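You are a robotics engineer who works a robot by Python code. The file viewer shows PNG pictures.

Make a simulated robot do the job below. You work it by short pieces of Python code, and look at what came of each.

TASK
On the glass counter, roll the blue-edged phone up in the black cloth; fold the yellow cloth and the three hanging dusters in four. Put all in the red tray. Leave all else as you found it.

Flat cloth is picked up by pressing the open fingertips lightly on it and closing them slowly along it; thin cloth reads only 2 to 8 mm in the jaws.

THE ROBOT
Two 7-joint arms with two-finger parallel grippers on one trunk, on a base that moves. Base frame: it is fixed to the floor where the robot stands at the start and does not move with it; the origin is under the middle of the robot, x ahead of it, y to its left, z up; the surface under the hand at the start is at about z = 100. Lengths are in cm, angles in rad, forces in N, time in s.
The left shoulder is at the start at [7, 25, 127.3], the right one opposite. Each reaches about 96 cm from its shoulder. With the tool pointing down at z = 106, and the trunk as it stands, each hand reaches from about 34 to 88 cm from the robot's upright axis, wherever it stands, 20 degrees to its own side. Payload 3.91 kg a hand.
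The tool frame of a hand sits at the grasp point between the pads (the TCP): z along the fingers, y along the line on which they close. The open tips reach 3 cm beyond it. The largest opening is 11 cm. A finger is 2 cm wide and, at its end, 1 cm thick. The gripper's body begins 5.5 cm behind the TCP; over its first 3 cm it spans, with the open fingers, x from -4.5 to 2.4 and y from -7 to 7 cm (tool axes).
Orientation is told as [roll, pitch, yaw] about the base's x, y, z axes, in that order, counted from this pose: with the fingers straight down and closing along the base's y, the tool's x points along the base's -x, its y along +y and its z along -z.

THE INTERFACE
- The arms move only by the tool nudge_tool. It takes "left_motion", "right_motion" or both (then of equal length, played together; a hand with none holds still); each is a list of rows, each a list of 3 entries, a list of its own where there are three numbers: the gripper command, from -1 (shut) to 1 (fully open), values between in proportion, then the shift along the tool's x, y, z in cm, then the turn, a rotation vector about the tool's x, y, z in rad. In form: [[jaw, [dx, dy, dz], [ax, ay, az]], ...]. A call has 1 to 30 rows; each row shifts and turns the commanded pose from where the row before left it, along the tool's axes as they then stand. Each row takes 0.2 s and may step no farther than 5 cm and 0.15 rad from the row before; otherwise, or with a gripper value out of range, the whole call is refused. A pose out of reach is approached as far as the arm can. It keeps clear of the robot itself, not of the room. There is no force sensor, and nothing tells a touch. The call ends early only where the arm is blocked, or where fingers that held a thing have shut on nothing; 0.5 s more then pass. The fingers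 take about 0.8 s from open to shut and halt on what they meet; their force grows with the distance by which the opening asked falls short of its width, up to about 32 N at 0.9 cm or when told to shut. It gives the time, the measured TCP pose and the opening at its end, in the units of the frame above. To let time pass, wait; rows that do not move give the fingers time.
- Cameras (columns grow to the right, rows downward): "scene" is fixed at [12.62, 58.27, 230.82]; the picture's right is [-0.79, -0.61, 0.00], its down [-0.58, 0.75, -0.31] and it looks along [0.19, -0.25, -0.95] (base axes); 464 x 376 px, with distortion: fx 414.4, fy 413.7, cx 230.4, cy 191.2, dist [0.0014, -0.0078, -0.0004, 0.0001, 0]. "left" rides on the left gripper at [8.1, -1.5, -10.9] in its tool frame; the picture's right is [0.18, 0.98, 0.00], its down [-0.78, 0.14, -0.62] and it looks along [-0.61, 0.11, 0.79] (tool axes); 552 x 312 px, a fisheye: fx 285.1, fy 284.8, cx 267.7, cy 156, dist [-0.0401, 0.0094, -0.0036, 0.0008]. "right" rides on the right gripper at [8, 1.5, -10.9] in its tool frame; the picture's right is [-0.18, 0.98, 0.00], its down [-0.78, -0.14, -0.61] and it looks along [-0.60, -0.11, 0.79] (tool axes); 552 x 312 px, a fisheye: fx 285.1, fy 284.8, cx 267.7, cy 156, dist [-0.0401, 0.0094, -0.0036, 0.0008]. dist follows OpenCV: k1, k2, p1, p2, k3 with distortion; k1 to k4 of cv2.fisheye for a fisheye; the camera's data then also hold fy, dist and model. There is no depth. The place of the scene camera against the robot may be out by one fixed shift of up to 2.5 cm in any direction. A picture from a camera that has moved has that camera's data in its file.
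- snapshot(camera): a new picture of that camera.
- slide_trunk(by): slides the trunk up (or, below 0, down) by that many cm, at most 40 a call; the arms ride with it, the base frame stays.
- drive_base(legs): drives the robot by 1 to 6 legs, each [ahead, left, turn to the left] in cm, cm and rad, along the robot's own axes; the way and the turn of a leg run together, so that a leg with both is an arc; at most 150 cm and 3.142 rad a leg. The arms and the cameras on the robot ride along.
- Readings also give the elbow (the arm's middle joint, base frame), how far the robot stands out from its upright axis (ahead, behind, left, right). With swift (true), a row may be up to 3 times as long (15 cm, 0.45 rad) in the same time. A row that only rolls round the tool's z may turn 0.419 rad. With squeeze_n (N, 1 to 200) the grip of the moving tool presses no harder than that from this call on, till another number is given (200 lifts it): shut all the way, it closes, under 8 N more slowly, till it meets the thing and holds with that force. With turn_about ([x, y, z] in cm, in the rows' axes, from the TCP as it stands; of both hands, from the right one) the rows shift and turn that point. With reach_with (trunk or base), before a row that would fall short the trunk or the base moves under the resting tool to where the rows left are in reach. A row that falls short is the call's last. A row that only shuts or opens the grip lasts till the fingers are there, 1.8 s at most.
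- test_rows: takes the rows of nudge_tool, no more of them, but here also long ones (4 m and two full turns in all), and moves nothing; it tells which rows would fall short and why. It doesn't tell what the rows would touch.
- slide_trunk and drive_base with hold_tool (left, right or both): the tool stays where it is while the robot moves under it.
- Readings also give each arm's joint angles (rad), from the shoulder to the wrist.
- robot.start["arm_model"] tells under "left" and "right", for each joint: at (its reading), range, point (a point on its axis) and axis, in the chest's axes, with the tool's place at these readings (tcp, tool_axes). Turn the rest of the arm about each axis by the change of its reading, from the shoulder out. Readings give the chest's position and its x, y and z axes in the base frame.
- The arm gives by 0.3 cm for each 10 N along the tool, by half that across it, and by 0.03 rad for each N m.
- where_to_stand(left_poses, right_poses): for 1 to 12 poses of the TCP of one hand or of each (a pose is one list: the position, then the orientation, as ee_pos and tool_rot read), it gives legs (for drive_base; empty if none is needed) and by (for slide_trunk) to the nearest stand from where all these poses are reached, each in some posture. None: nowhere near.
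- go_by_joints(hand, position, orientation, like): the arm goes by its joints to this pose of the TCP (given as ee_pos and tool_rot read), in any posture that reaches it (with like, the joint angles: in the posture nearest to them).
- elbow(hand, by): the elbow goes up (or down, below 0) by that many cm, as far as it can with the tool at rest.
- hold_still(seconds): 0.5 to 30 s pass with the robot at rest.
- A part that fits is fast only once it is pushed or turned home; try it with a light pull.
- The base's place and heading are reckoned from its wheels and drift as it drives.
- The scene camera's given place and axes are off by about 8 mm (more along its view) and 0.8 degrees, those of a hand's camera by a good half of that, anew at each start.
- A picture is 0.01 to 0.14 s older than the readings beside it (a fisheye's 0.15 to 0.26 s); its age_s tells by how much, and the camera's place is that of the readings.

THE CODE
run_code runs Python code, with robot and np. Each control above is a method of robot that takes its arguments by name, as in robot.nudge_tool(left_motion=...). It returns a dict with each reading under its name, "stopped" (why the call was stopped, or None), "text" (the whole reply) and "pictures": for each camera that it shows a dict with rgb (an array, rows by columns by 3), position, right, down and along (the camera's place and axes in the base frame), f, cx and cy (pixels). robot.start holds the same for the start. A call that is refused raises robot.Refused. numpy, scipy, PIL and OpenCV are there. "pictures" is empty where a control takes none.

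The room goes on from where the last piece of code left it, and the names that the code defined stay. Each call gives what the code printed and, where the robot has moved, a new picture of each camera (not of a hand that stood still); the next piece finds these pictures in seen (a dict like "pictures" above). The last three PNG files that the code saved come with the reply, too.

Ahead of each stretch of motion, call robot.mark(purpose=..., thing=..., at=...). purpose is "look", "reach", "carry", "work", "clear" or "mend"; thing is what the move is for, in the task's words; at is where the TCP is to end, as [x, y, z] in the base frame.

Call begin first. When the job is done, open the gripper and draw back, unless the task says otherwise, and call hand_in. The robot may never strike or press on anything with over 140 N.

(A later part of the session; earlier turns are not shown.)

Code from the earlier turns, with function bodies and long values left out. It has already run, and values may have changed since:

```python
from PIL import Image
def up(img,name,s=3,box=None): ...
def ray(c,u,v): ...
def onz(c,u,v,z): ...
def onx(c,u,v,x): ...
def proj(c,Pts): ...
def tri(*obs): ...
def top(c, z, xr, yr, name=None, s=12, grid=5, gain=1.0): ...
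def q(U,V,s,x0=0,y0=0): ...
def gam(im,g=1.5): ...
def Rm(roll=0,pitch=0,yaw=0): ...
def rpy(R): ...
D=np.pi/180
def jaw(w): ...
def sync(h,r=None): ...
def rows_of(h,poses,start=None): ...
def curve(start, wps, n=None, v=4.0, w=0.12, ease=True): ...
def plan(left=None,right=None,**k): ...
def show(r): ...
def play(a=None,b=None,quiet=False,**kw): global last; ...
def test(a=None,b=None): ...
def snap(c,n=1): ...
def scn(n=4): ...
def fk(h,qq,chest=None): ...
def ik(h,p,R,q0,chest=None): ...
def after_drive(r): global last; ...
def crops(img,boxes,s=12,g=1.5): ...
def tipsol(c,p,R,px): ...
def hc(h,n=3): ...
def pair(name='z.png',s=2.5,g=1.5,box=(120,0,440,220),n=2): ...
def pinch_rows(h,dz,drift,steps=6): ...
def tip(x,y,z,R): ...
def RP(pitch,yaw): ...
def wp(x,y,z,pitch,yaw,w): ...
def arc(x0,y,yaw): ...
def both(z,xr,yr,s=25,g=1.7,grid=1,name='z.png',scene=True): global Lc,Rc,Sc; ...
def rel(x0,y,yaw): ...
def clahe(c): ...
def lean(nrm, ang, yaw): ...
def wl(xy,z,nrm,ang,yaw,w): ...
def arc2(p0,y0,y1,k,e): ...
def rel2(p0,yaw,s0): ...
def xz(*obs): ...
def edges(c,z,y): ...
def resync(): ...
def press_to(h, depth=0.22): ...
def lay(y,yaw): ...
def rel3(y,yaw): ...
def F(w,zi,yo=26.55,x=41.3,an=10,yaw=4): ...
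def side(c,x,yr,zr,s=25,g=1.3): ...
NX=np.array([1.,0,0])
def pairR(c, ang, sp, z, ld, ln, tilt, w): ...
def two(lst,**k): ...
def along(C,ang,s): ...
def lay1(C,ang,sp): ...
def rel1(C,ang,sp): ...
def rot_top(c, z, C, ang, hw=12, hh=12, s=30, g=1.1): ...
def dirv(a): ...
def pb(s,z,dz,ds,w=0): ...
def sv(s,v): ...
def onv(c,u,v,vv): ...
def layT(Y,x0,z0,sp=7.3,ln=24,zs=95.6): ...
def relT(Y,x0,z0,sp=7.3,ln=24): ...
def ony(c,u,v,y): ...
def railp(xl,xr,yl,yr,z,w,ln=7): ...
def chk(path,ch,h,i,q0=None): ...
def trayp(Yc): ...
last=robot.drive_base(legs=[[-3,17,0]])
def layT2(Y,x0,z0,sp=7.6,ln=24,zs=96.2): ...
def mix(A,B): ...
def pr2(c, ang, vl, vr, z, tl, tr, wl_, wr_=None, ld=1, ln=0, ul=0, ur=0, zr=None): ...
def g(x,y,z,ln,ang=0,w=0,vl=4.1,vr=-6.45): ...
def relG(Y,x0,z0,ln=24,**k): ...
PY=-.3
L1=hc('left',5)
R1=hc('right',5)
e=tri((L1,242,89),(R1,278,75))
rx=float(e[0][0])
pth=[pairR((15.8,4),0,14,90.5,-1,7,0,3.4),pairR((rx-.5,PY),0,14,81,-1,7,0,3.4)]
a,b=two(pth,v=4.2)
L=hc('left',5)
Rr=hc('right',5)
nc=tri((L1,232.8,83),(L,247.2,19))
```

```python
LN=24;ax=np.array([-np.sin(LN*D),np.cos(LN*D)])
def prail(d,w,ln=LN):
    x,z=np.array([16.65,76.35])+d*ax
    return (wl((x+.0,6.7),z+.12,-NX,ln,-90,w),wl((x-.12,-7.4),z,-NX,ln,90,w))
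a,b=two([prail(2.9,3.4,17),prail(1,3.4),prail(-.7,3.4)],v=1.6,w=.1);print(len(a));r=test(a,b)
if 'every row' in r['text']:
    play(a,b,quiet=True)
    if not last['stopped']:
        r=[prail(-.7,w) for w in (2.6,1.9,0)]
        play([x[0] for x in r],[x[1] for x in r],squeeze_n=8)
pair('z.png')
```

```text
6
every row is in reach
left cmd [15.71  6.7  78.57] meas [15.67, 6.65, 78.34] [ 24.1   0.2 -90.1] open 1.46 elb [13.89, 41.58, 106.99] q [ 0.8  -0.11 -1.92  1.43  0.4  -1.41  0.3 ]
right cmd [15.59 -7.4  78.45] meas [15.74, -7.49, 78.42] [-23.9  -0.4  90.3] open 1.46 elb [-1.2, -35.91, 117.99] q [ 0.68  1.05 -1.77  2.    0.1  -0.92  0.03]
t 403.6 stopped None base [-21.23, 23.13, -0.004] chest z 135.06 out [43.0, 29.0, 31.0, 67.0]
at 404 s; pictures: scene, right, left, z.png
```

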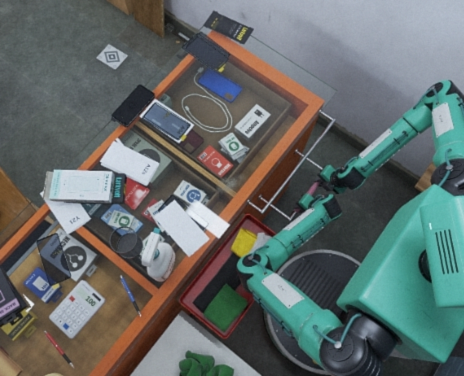

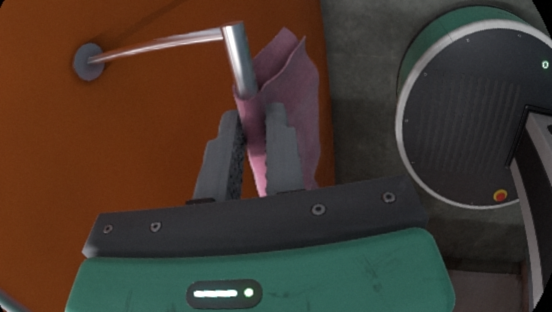

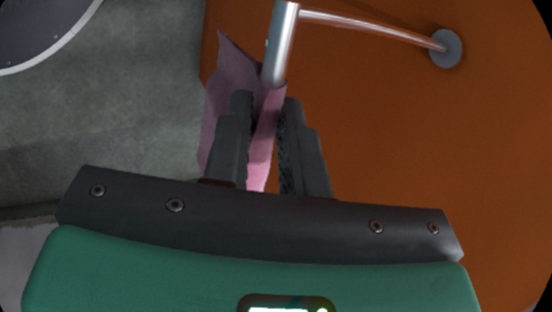

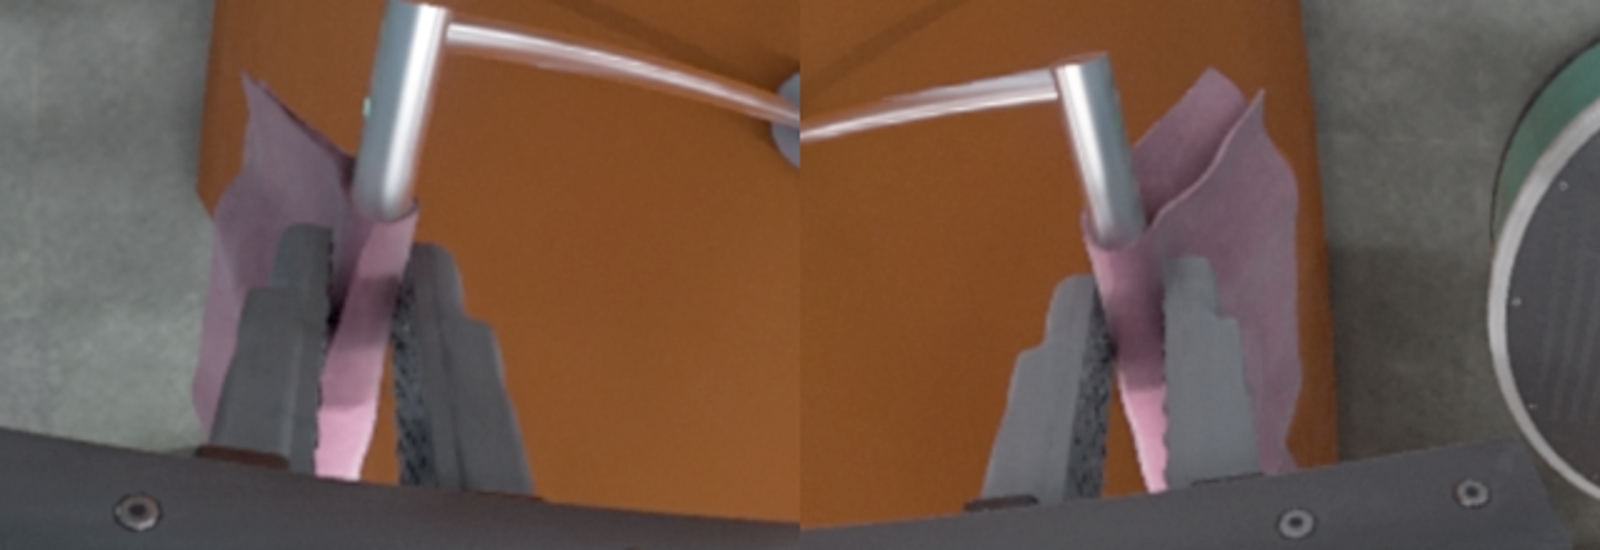

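```python
robot.mark(purpose='work',thing='pink duster',at=[14.7,6.7,80.9])
r=[prail(-.7+.31*i,0) for i in range(1,9)]
play([x[0] for x in r],[x[1] for x in r])
pair('z.png')
```

```text
left cmd [14.71  6.7  80.84] meas [14.79, 6.65, 80.69] [ 24.1  -0.1 -90. ] open 0.27 elb [14.6, 41.8, 107.69] q [ 0.82 -0.1  -1.91  1.51  0.41 -1.47  0.33]
right cmd [14.59 -7.4  80.72] meas [14.76, -7.48, 80.65] [-23.9  -0.2  90.3] open 0.27 elb [-1.6, -36.71, 119.28] q [ 0.7   1.09 -1.79  2.07  0.1  -0.96  0.04]
t 406.0 stopped None base [-21.22, 23.13, -0.004] chest z 135.0 out [44.0, 29.0, 31.0, 67.0]
at 407 s; pictures: scene, right, left, z.png
```

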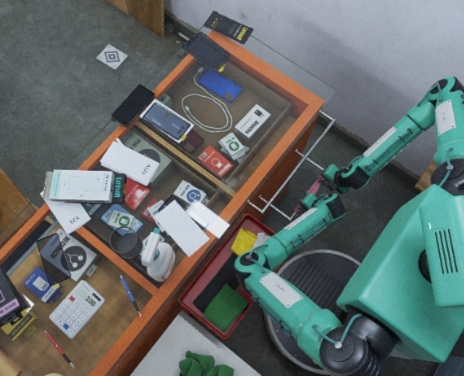

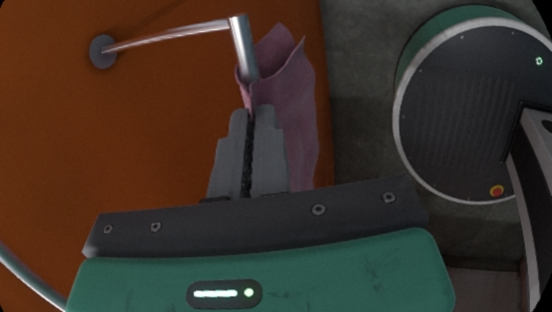

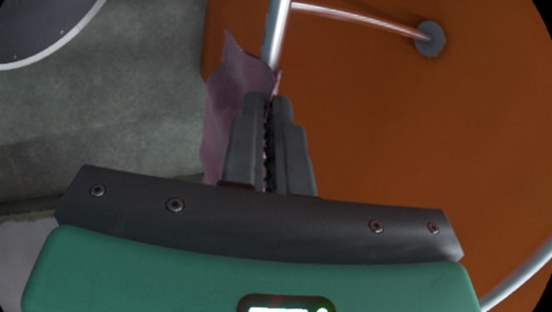

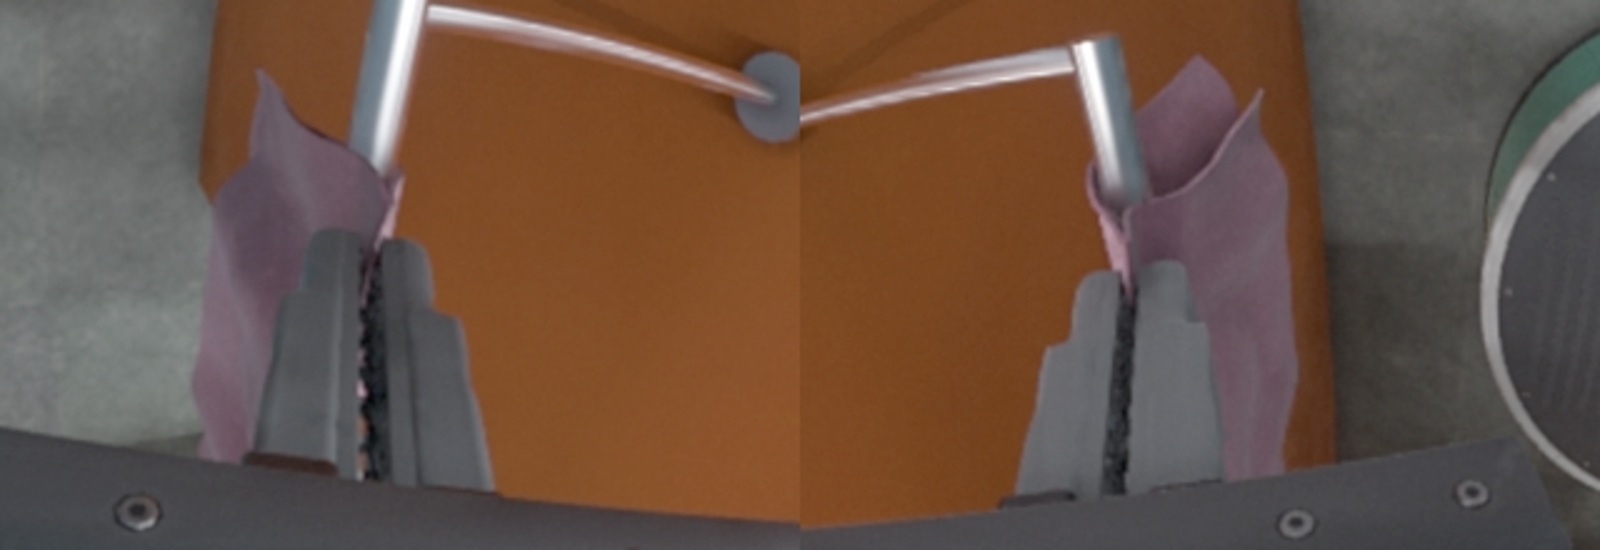

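```python
Cp=np.array([43.,4.]);sp=14.1
robot.mark(purpose='carry',thing='pink duster',at=[31.7,2.6,116.4])
pth=[pairR((16,-.35),0,sp,83,-1,19,0,0),pairR((16.2,-.35),0,sp,91,-1,11,0,0),pairR((16.8,-.35),0,sp,101,-1,7,0,0),pairR((20,-.5),6,sp,110,-1,4,0,0),pairR((27,-1.5),22,sp,114.3,1,0,0,0),pairR((32.5,-2.6),36,sp,114.6,1,2,0,0),pairR(along(Cp,45,-9),45,sp,113.5,1,4,0,0)]
a,b=two(pth,v=3.6);print(len(a));r=test(a,b)
if 'every row' in r['text']: play(a,b,squeeze_n=20)
L=hc('left',2);Rr=hc('right',2)
up(gam(np.hstack([L['rgb'][:170,170:370],Rr['rgb'][:170,150:350]]),1.5),'z.png',4)
```

```text
17
every row is in reach
left cmd [ 31.8    2.77 116.49] meas [31.79, 2.62, 116.4] [ -3.7   0.  -45.2] open 0.24 elb [25.01, 39.81, 130.6] q [ 1.45 -0.15 -1.4   1.3   1.45 -1.68  0.65]
right cmd [ 41.77  -7.2  116.49] meas [41.95, -7.23, 116.45] [  3.9  -0.2 135.2] open 0.24 elb [14.29, -30.2, 133.99] q [ 1.53  0.83 -1.49  1.6   1.54 -1.69 -1.6 ]
t 411.8 stopped None base [-21.22, 23.13, -0.004] chest z 135.02 out [71.0, 29.0, 32.0, 61.0]
at 413 s; pictures: scene, right, left, z.png
```

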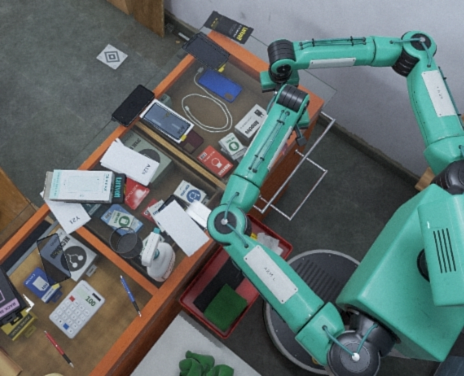

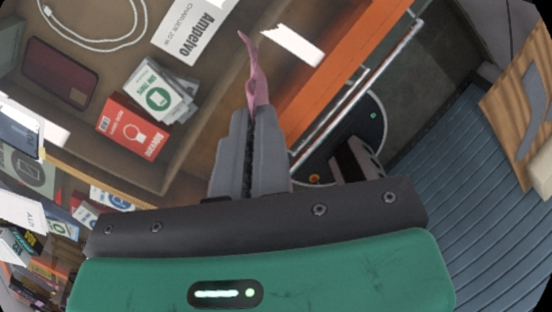

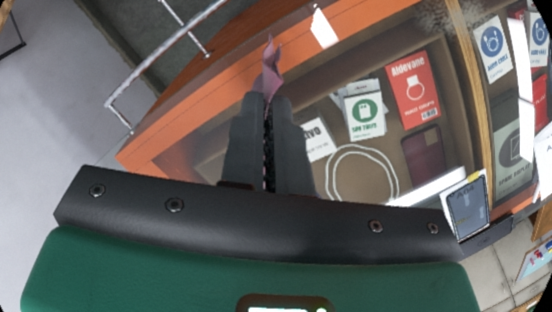

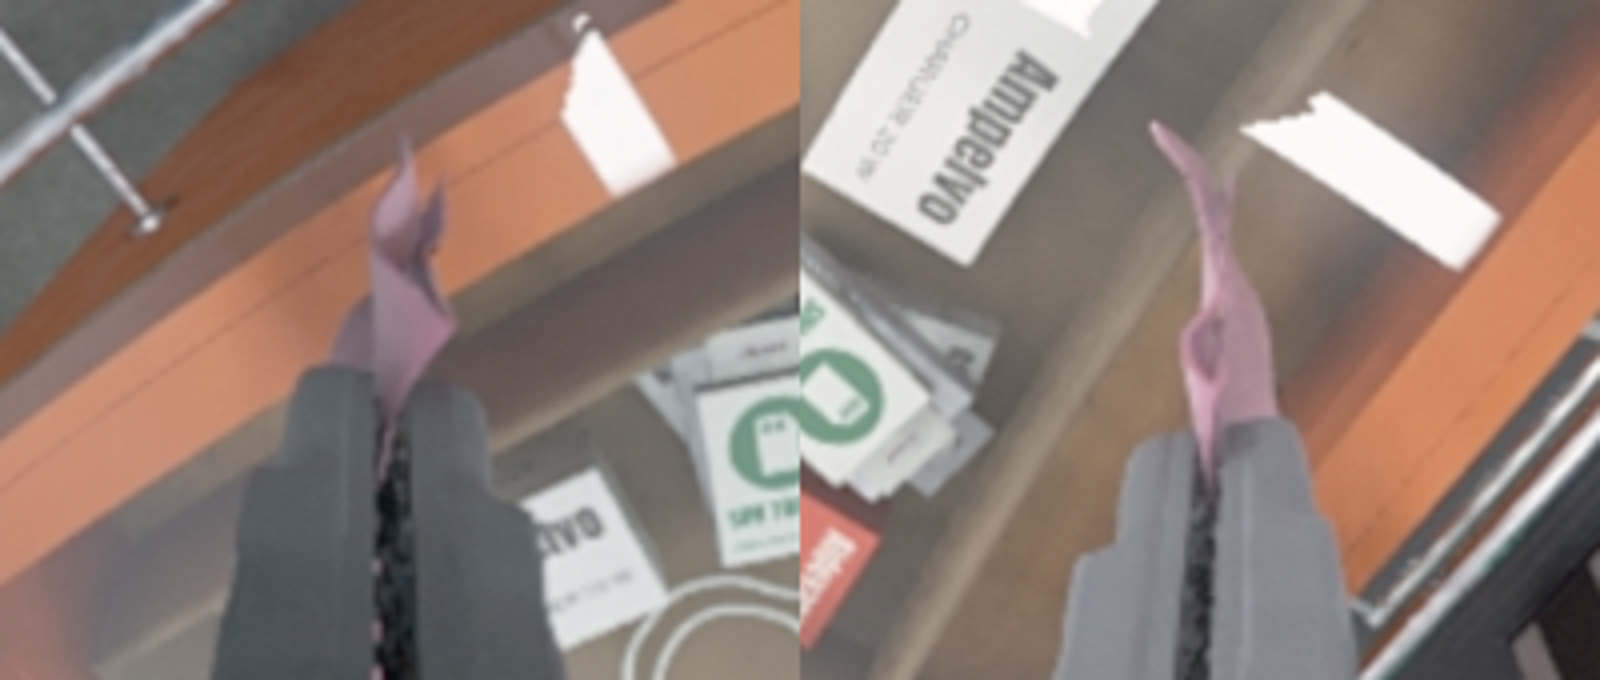

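```python
robot.mark(purpose='work',thing='pink duster',at=[42.7,13.6,104.4])
a,b=two(lay1(Cp,45,sp),v=2.4);r=test(a,b)
if 'every row' in r['text']: play(a,b)
L=hc('left',4);Rr=hc('right',4)
Image.fromarray(np.hstack([rot_top(L,100.6,Cp,45,12,11,30,1.2),rot_top(Rr,100.6,Cp,45,12,11,30,1.2)])).save('t.png')
c=scn(4); up(gam(c['rgb'],1.1),'s.png',9,box=(205,90,305,190))
```

```text
every row is in reach
left cmd [ 42.67  13.64 104.44] meas [42.73, 13.54, 104.34] [-31.6  -0.2 -45.4] open 0.24 elb [23.4, 47.4, 120.79] q [ 1.19  0.04 -1.23  0.96  1.62 -1.56  0.06]
right cmd [ 52.64   3.67 104.44] meas [53.01, 3.82, 104.38] [ 3.190e+01 -1.000e-01  1.351e+02] open 0.24 elb [25.21, -1.07, 128.3] q [ 1.41  0.02 -1.69  0.41  1.4  -1.88 -1.98]
t 415.7 stopped None base [-21.22, 23.13, -0.004] chest z 135.0 out [87.0, 29.0, 33.0, 31.0]
at 416 s; pictures: scene, right, left, t.png, s.png
```

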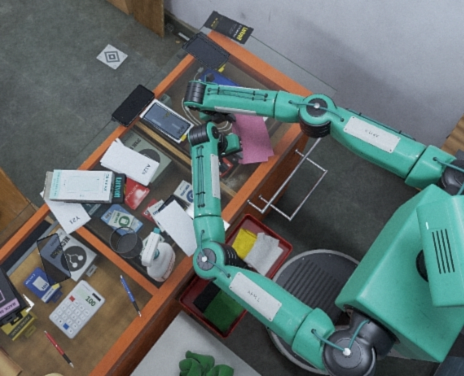

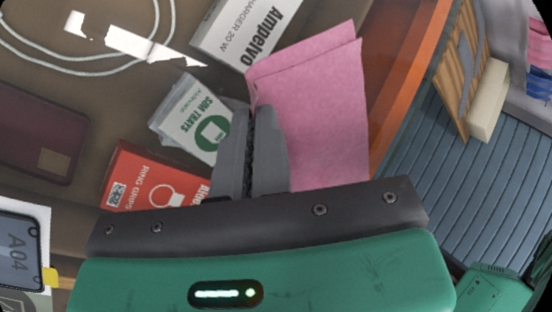

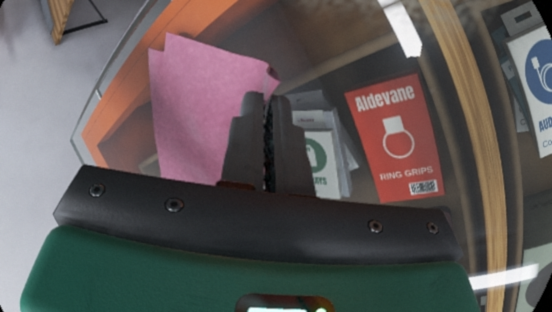

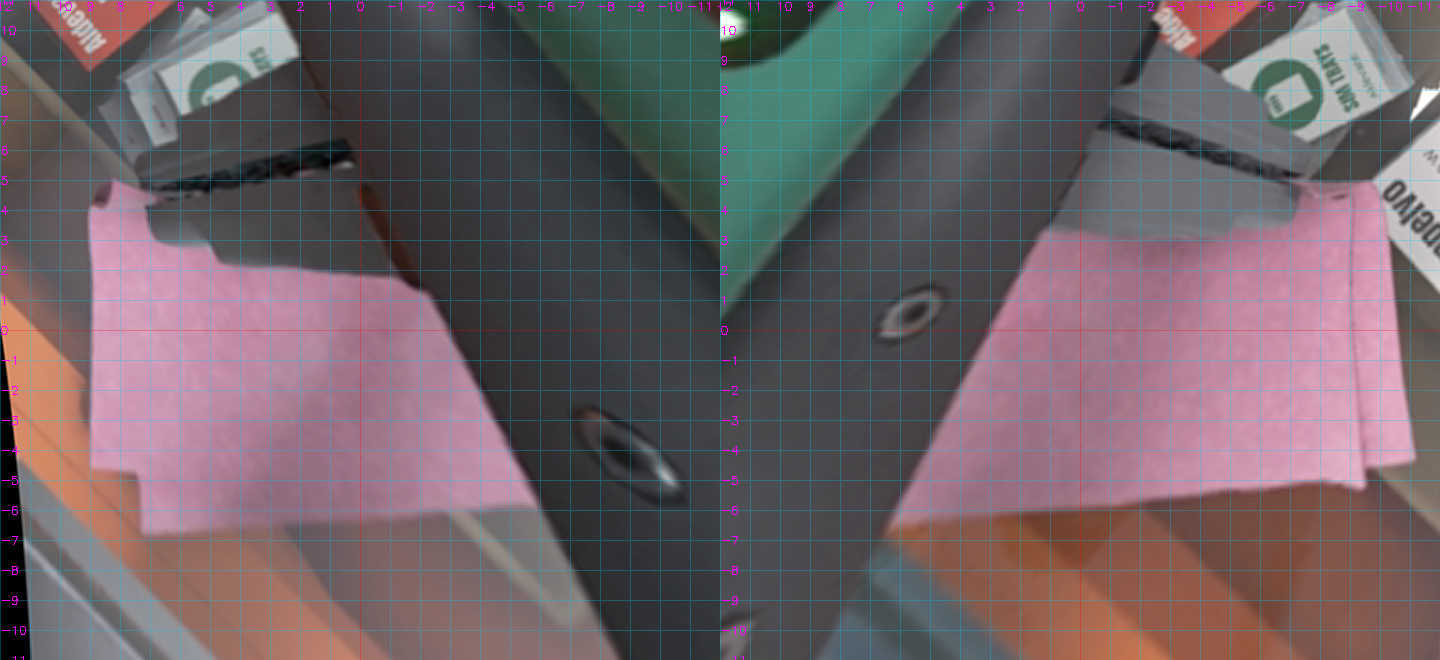

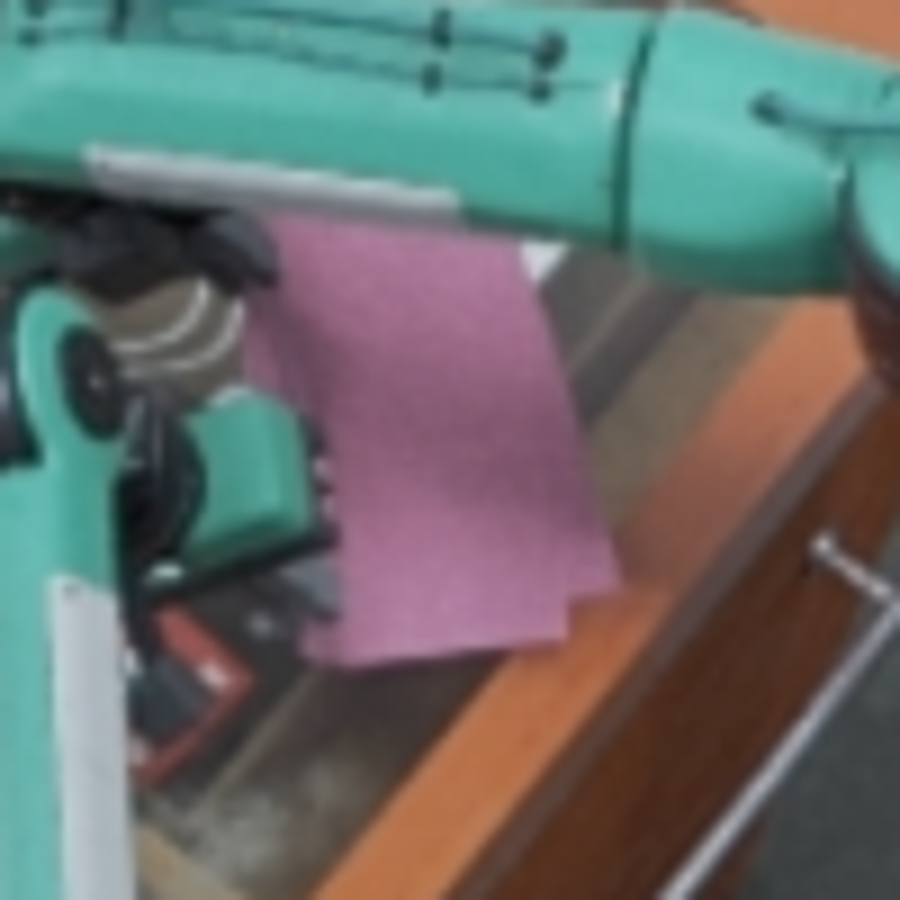

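```python
robot.mark(purpose='clear',thing='pink duster',at=[43.5,14.5,107])
a,b=rel1(Cp,45,sp);r=test(a,b)
if 'every row' in r['text']:
    play(a,b,squeeze_n=200,quiet=True)
    robot.mark(purpose='mend',thing='pink duster',at=[36,7,103.5])
    a,b=two([pairR(along(Cp,45,3),45,sp,105,1,8,0,3.4),pairR(along(Cp,45,-2.6),44,sp+.5,103.3,1,0,0,3.4)],v=3);play(a,b)
L=hc('left',4);Rr=hc('right',4)
Image.fromarray(np.hstack([rot_top(L,100.6,Cp,45,12,11,30,1.2),rot_top(Rr,100.6,Cp,45,12,11,30,1.2)])).save('t.png')
up(gam(np.hstack([L['rgb'][:220,150:450],Rr['rgb'][:220,70:370]]),1.2),'z.png',2.65)
```

```text
every row is in reach
left cmd [ 36.09   7.41 106.3 ] meas [36.11, 7.28, 106.26] [  0.1  -0.2 -46.4] open 3.35 elb [24.68, 42.89, 125.9] q [ 1.33 -0.07 -1.5   1.26  1.31 -1.57  0.52]
right cmd [ 46.23  -3.09 106.3 ] meas [46.32, -3.17, 106.26] [  0.   -0.2 134.4] open 3.4 elb [17.21, -26.3, 129.4] q [ 1.39  0.7  -1.53  1.43  1.44 -1.47 -1.61]
t 420.0 stopped None base [-21.22, 23.12, -0.004] chest z 135.14 out [74.0, 29.0, 31.0, 57.0]
at 420 s; pictures: scene, right, left, t.png, z.png
```

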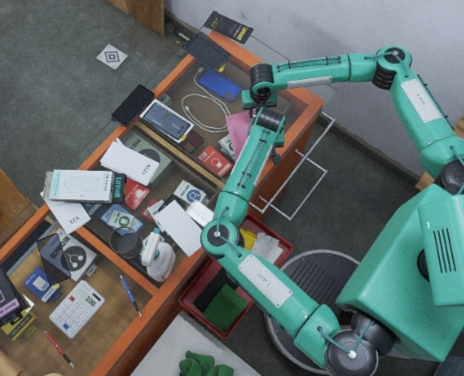

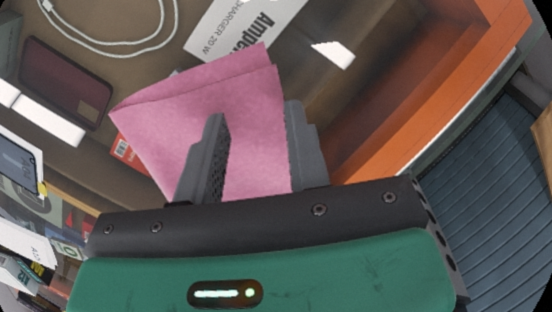

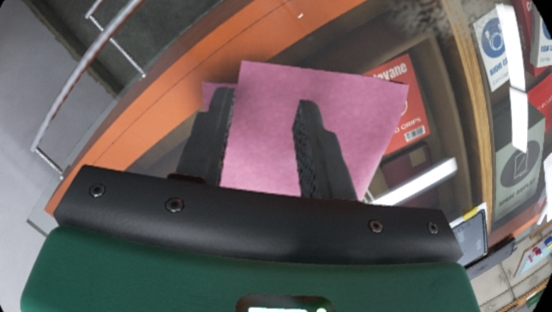

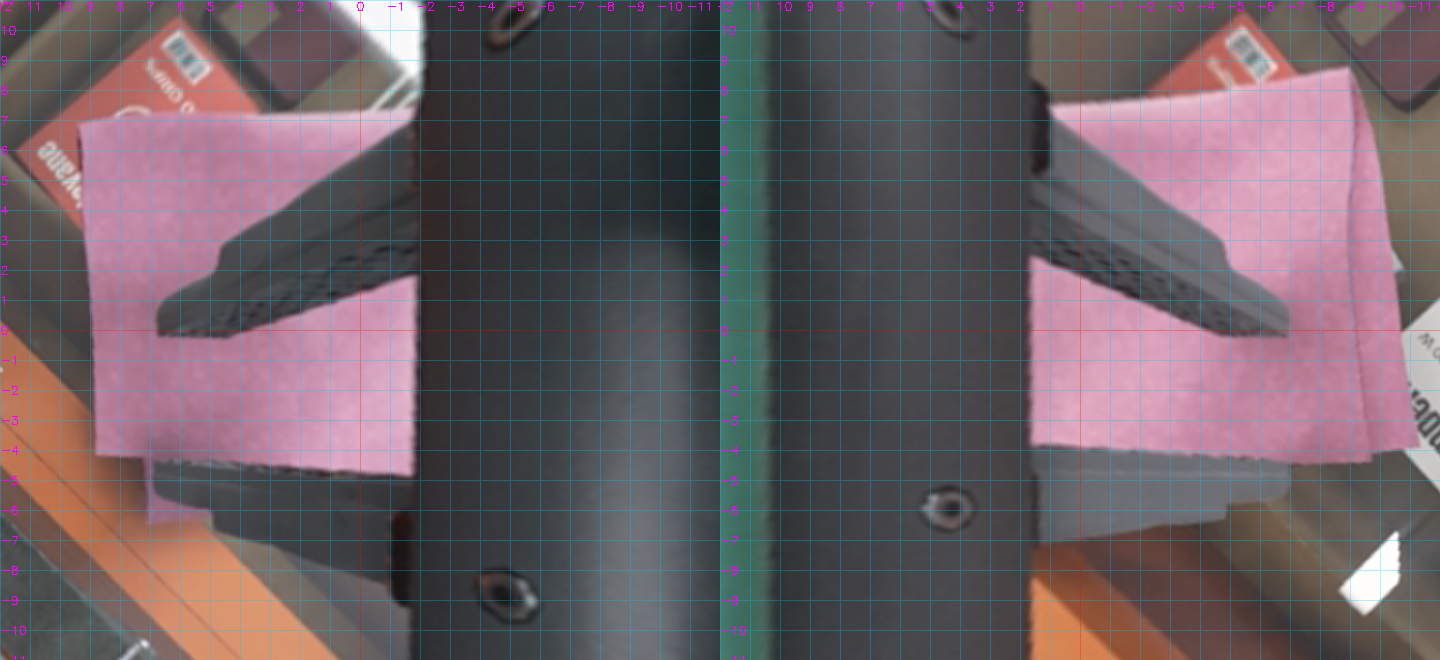

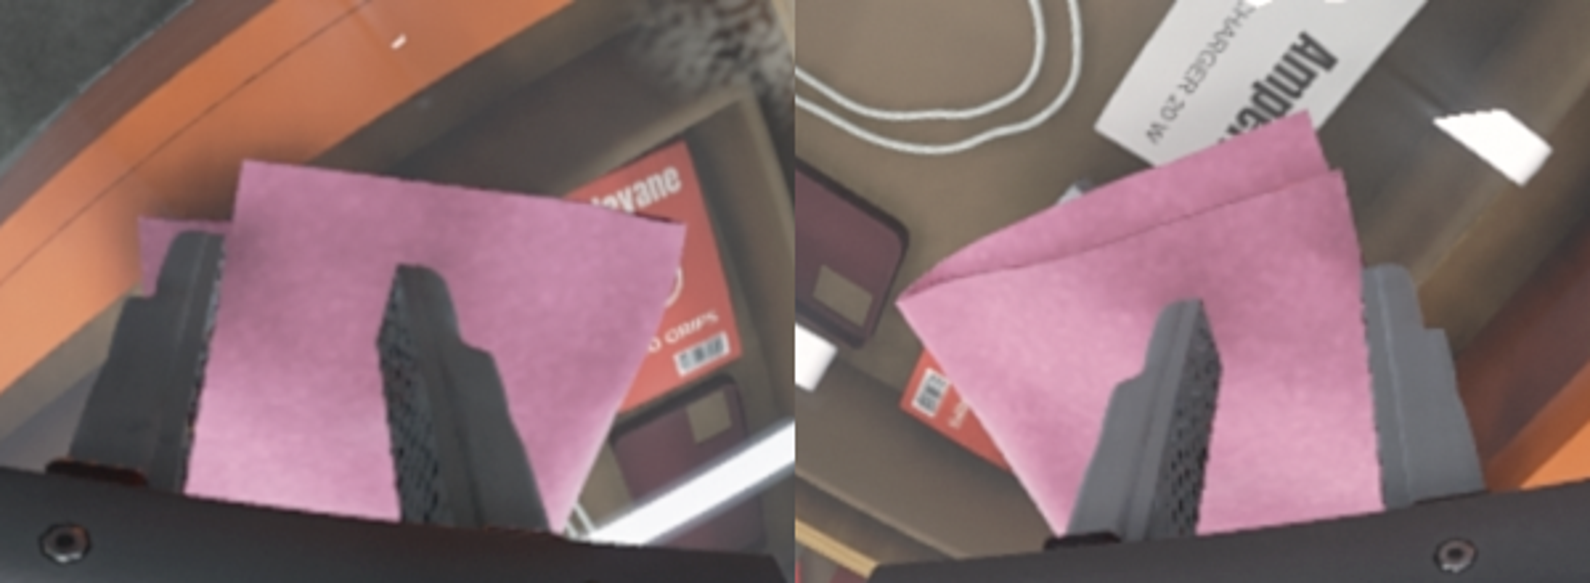

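```python
Cq=along(Cp,45,-2.1)+(-.25)*dirv(135);Aq=44.3;sq=16.0
a,b=two([pairR(Cq,Aq,sq,101.5,1,0,0,3.2),mix(pairR(Cq,Aq,sq,100.45,1,0,0,3.2),pairR(Cq,Aq,sq,100.48,1,0,0,3.2))],n=4)
play(a,b)
pair('z.png',box=(120,0,440,220),s=2.5,g=1.2)
```

```text
left cmd [ 36.1    8.06 103.45] meas [36.04, 7.91, 103.6] [  0.1  -0.1 -45.8] open 3.05 elb [24.31, 43.29, 124.31] q [ 1.29 -0.06 -1.52  1.25  1.28 -1.54  0.52]
right cmd [ 47.28  -3.39 103.48] meas [47.34, -3.49, 103.69] [  0.   -0.2 134.4] open 3.1 elb [17.6, -25.4, 128.1] q [ 1.35  0.67 -1.53  1.36  1.42 -1.44 -1.65]
t 421.5 stopped None base [-21.22, 23.13, -0.004] chest z 135.16 out [75.0, 29.0, 31.0, 56.0]
at 422 s; pictures: scene, right, left, z.png
```

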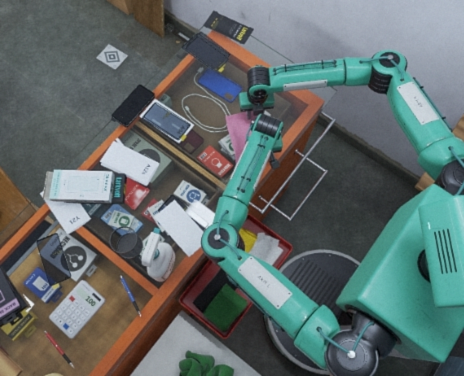

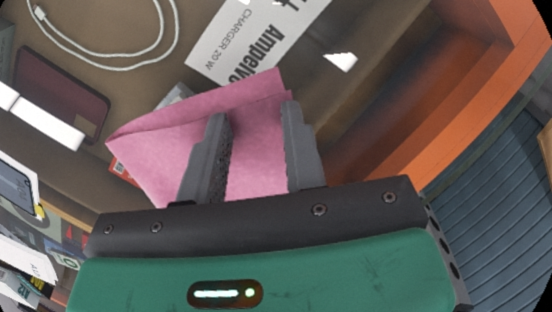

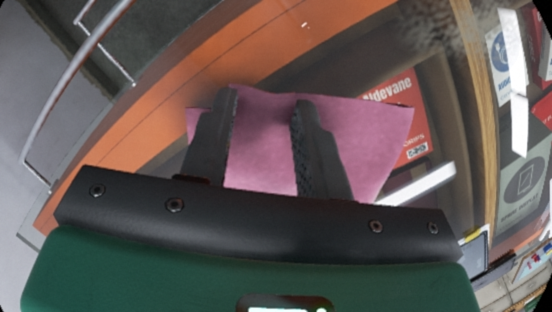

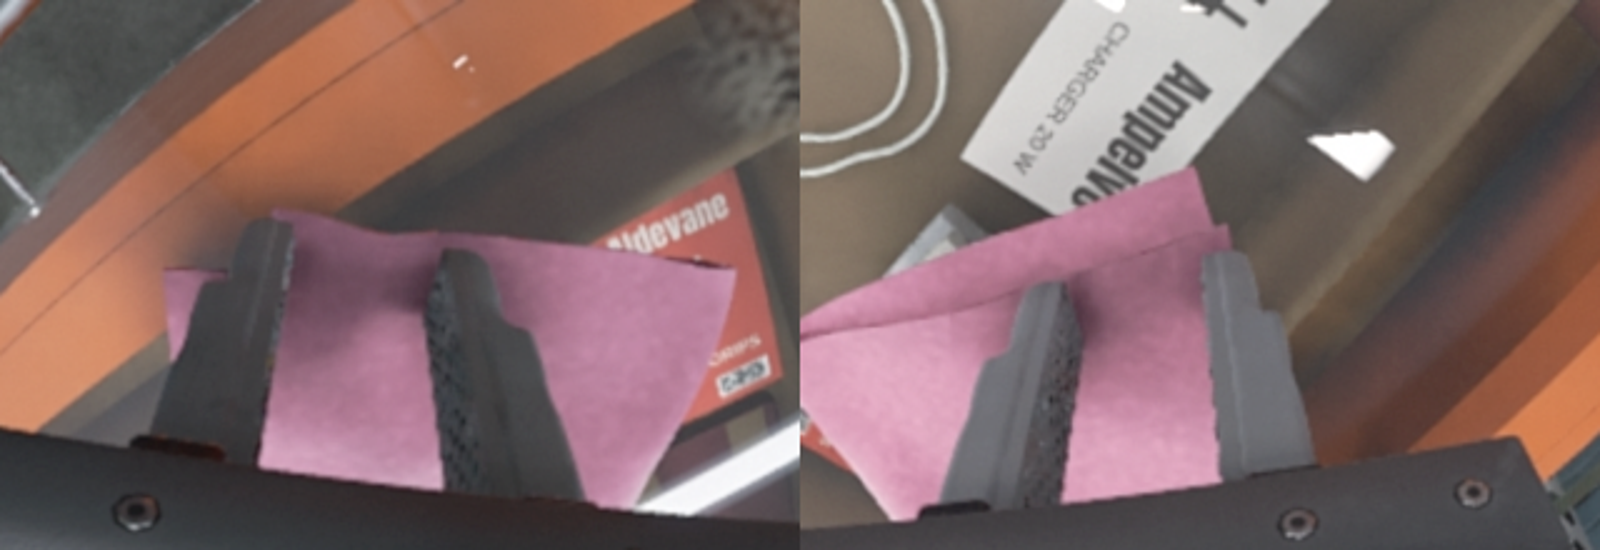

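```python
play(pinch_rows('left',-.03,[0,0,.08],7),pinch_rows('right',0,[0,0,.08],7))
pair('y.png',box=(120,0,440,220),s=2.5,g=1.2)
if min(last['left_opening'],last['right_opening'])>.1:
    a,b=two([pairR(along(Cq,Aq,.3),Aq,sq,101.6,1,0,0,0),pairR(along(Cq,Aq,2.2),Aq,sq,104.2,1,0,0,0)],v=1.3)
    play(a,b)
L=hc('left',4);Rr=hc('right',4)
Image.fromarray(np.hstack([rot_top(L,100.6,Cp,45,12,11,30,1.2),rot_top(Rr,100.6,Cp,45,12,11,30,1.2)])).save('t.png')
pair('z.png',box=(120,0,440,220),s=2.5,g=1.2)
```

```text
left cmd [ 36.1    8.06 103.5 ] meas [35.99, 7.92, 103.6] [  0.1  -0.5 -45.9] open 0.3 elb [24.32, 43.5, 124.31] q [ 1.29 -0.06 -1.52  1.26  1.28 -1.54  0.52]
right cmd [ 47.28  -3.39 103.56] meas [47.39, -3.49, 103.69] [ 1.000e-01 -3.000e-01  1.347e+02] open 0.24 elb [17.59, -25.3, 128.1] q [ 1.35  0.66 -1.53  1.36  1.42 -1.44 -1.66]
t 424.2 stopped None base [-21.22, 23.13, -0.004] chest z 135.15 out [75.0, 29.0, 31.0, 56.0]
left cmd [ 37.68   9.6  107.2 ] meas [37.69, 9.55, 107.07] [  0.1  -0.4 -45.9] open 0.3 elb [24.89, 44.8, 125.99] q [ 1.34 -0.02 -1.48  1.28  1.31 -1.59  0.49]
right cmd [ 48.85  -1.85 107.2 ] meas [48.96, -1.87, 107.13] [  0.2  -0.3 134.7] open 0.24 elb [18.9, -23.88, 129.41] q [ 1.4   0.62 -1.51  1.32  1.44 -1.5  -1.66]
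t 426.3 stopped None base [-21.22, 23.13, -0.004] chest z 135.13 out [77.0, 29.0, 31.0, 54.0]
at 427 s; pictures: scene, right, left, y.png, t.png, z.png
```

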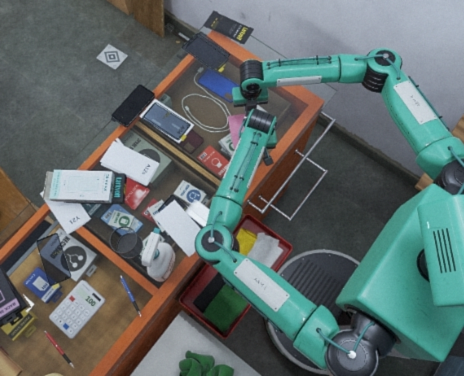

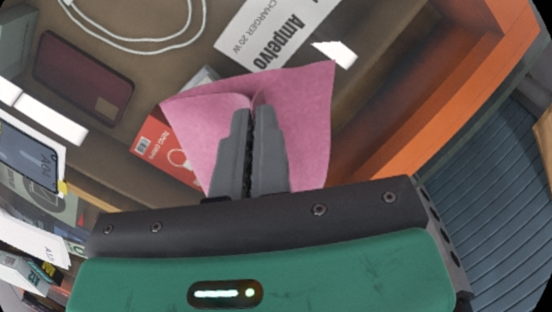

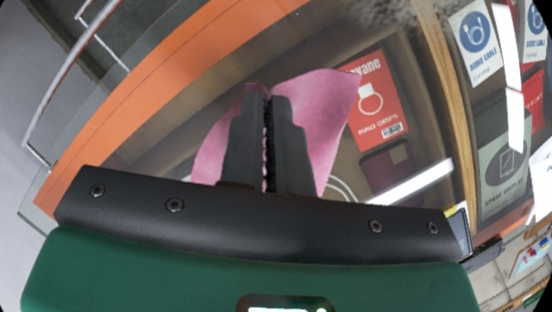

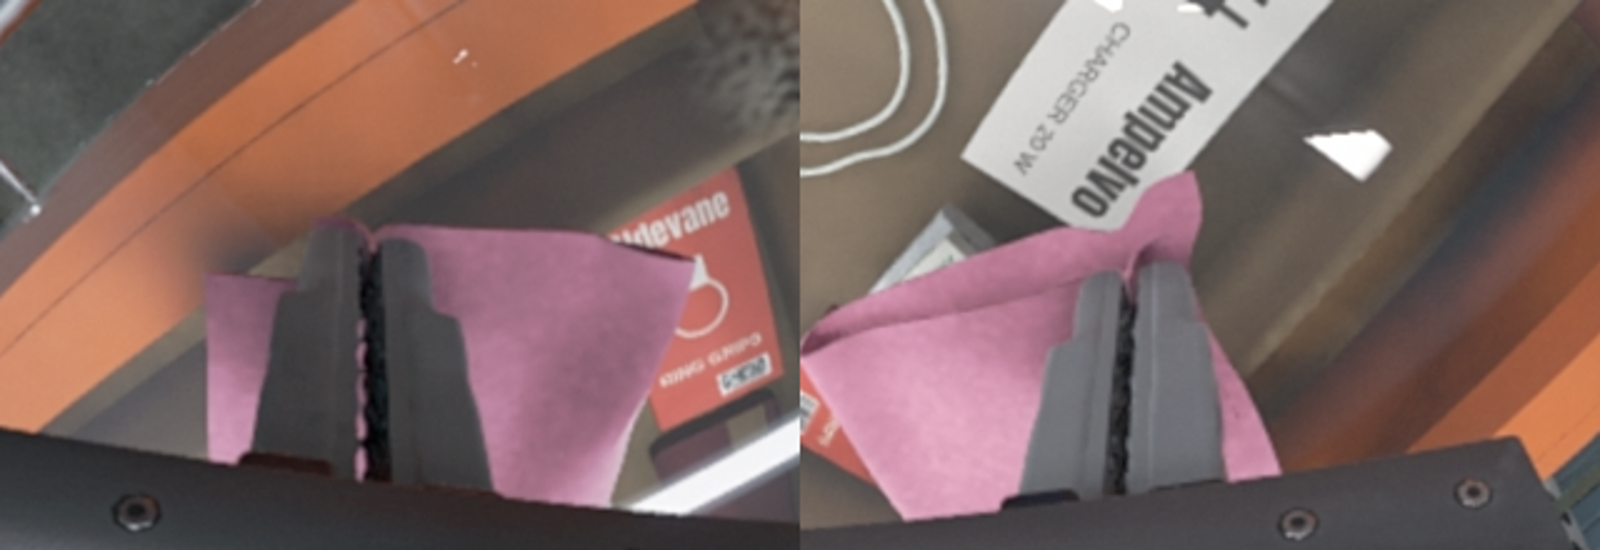

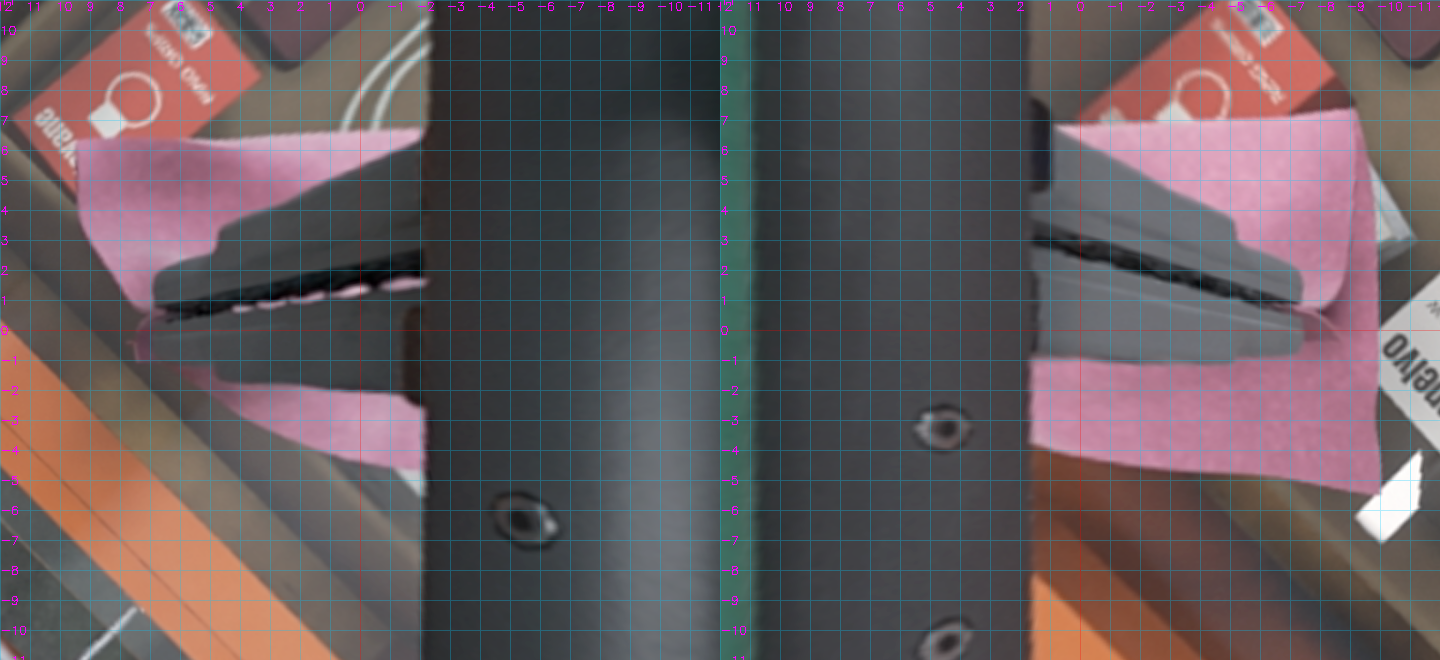

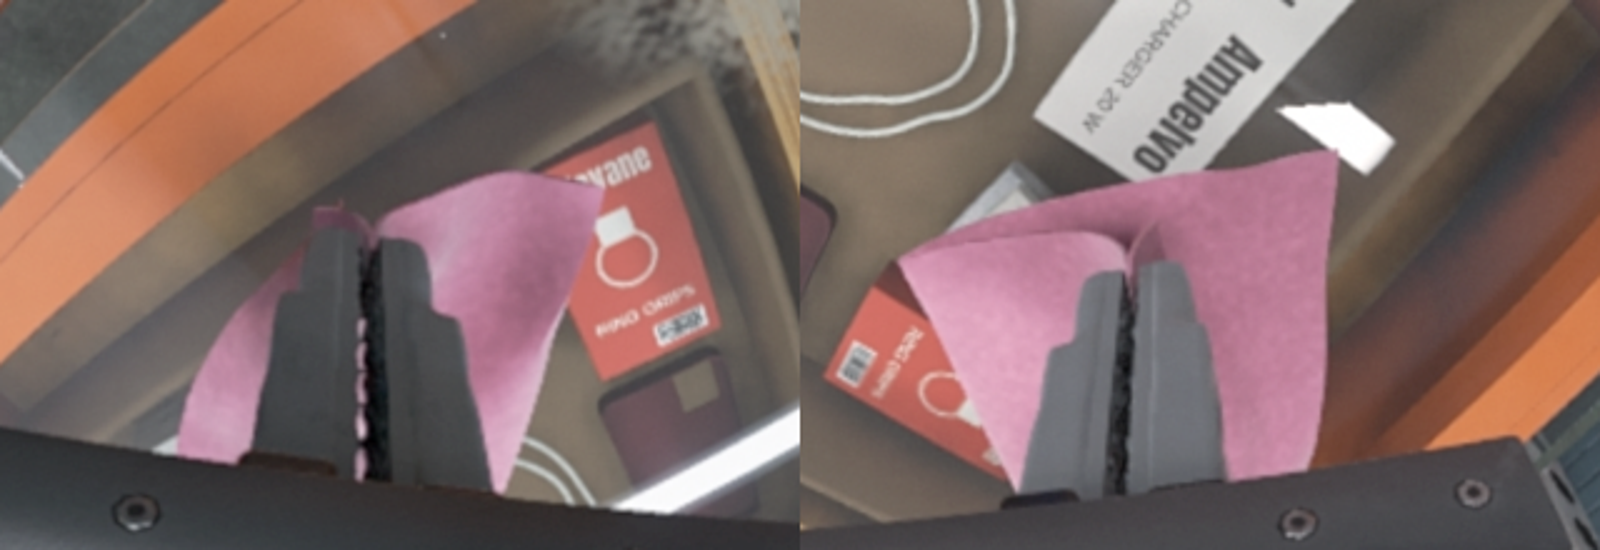

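```python
A=[pairR(along(Cq,Aq,s),Aq,sq,z,1,0,0,w)[0] for s,z,w in [(1.3,103.6,0),(-.2,102.4,0),(-.7,101.5,0),(-.3,100.9,0),(0,100.62,0),(-.1,100.56,1.3),(-.25,100.56,2.2),(-.4,100.58,3.2),(-.4,101.3,3.6),(-.4,102.5,3.8),(-.2,104,4)]]
B=[pairR(along(Cq,Aq,s),Aq,sq,z,1,0,0,0)[1] for s,z in [(2,104.1),(1.7,104),(1.5,103.9)]+[(1.5,103.9)]*8]
play(A,B)
L=hc('left',4);Rr=hc('right',4)
Image.fromarray(np.hstack([rot_top(L,100.6,Cp,45,12,11,30,1.2),rot_top(Rr,100.6,Cp,45,12,11,30,1.2)])).save('t.png')
pair('z.png',box=(120,0,440,220),s=2.5,g=1.2)
```

```text
left cmd [ 35.96   7.92 107.  ] meas [35.94, 7.88, 106.92] [  0.2  -0.4 -45.7] open 3.83 elb [24.81, 43.6, 125.89] q [ 1.33 -0.05 -1.49  1.29  1.31 -1.59  0.54]
right cmd [ 48.35  -2.34 106.9 ] meas [48.45, -2.38, 106.8] [  0.2  -0.3 134.7] open 0.24 elb [18.51, -24.49, 129.38] q [ 1.4   0.64 -1.52  1.34  1.45 -1.49 -1.65]
t 429.2 stopped None base [-21.22, 23.13, -0.004] chest z 135.03 out [76.0, 29.0, 31.0, 55.0]
at 429 s; pictures: scene, right, left, t.png, z.png
```

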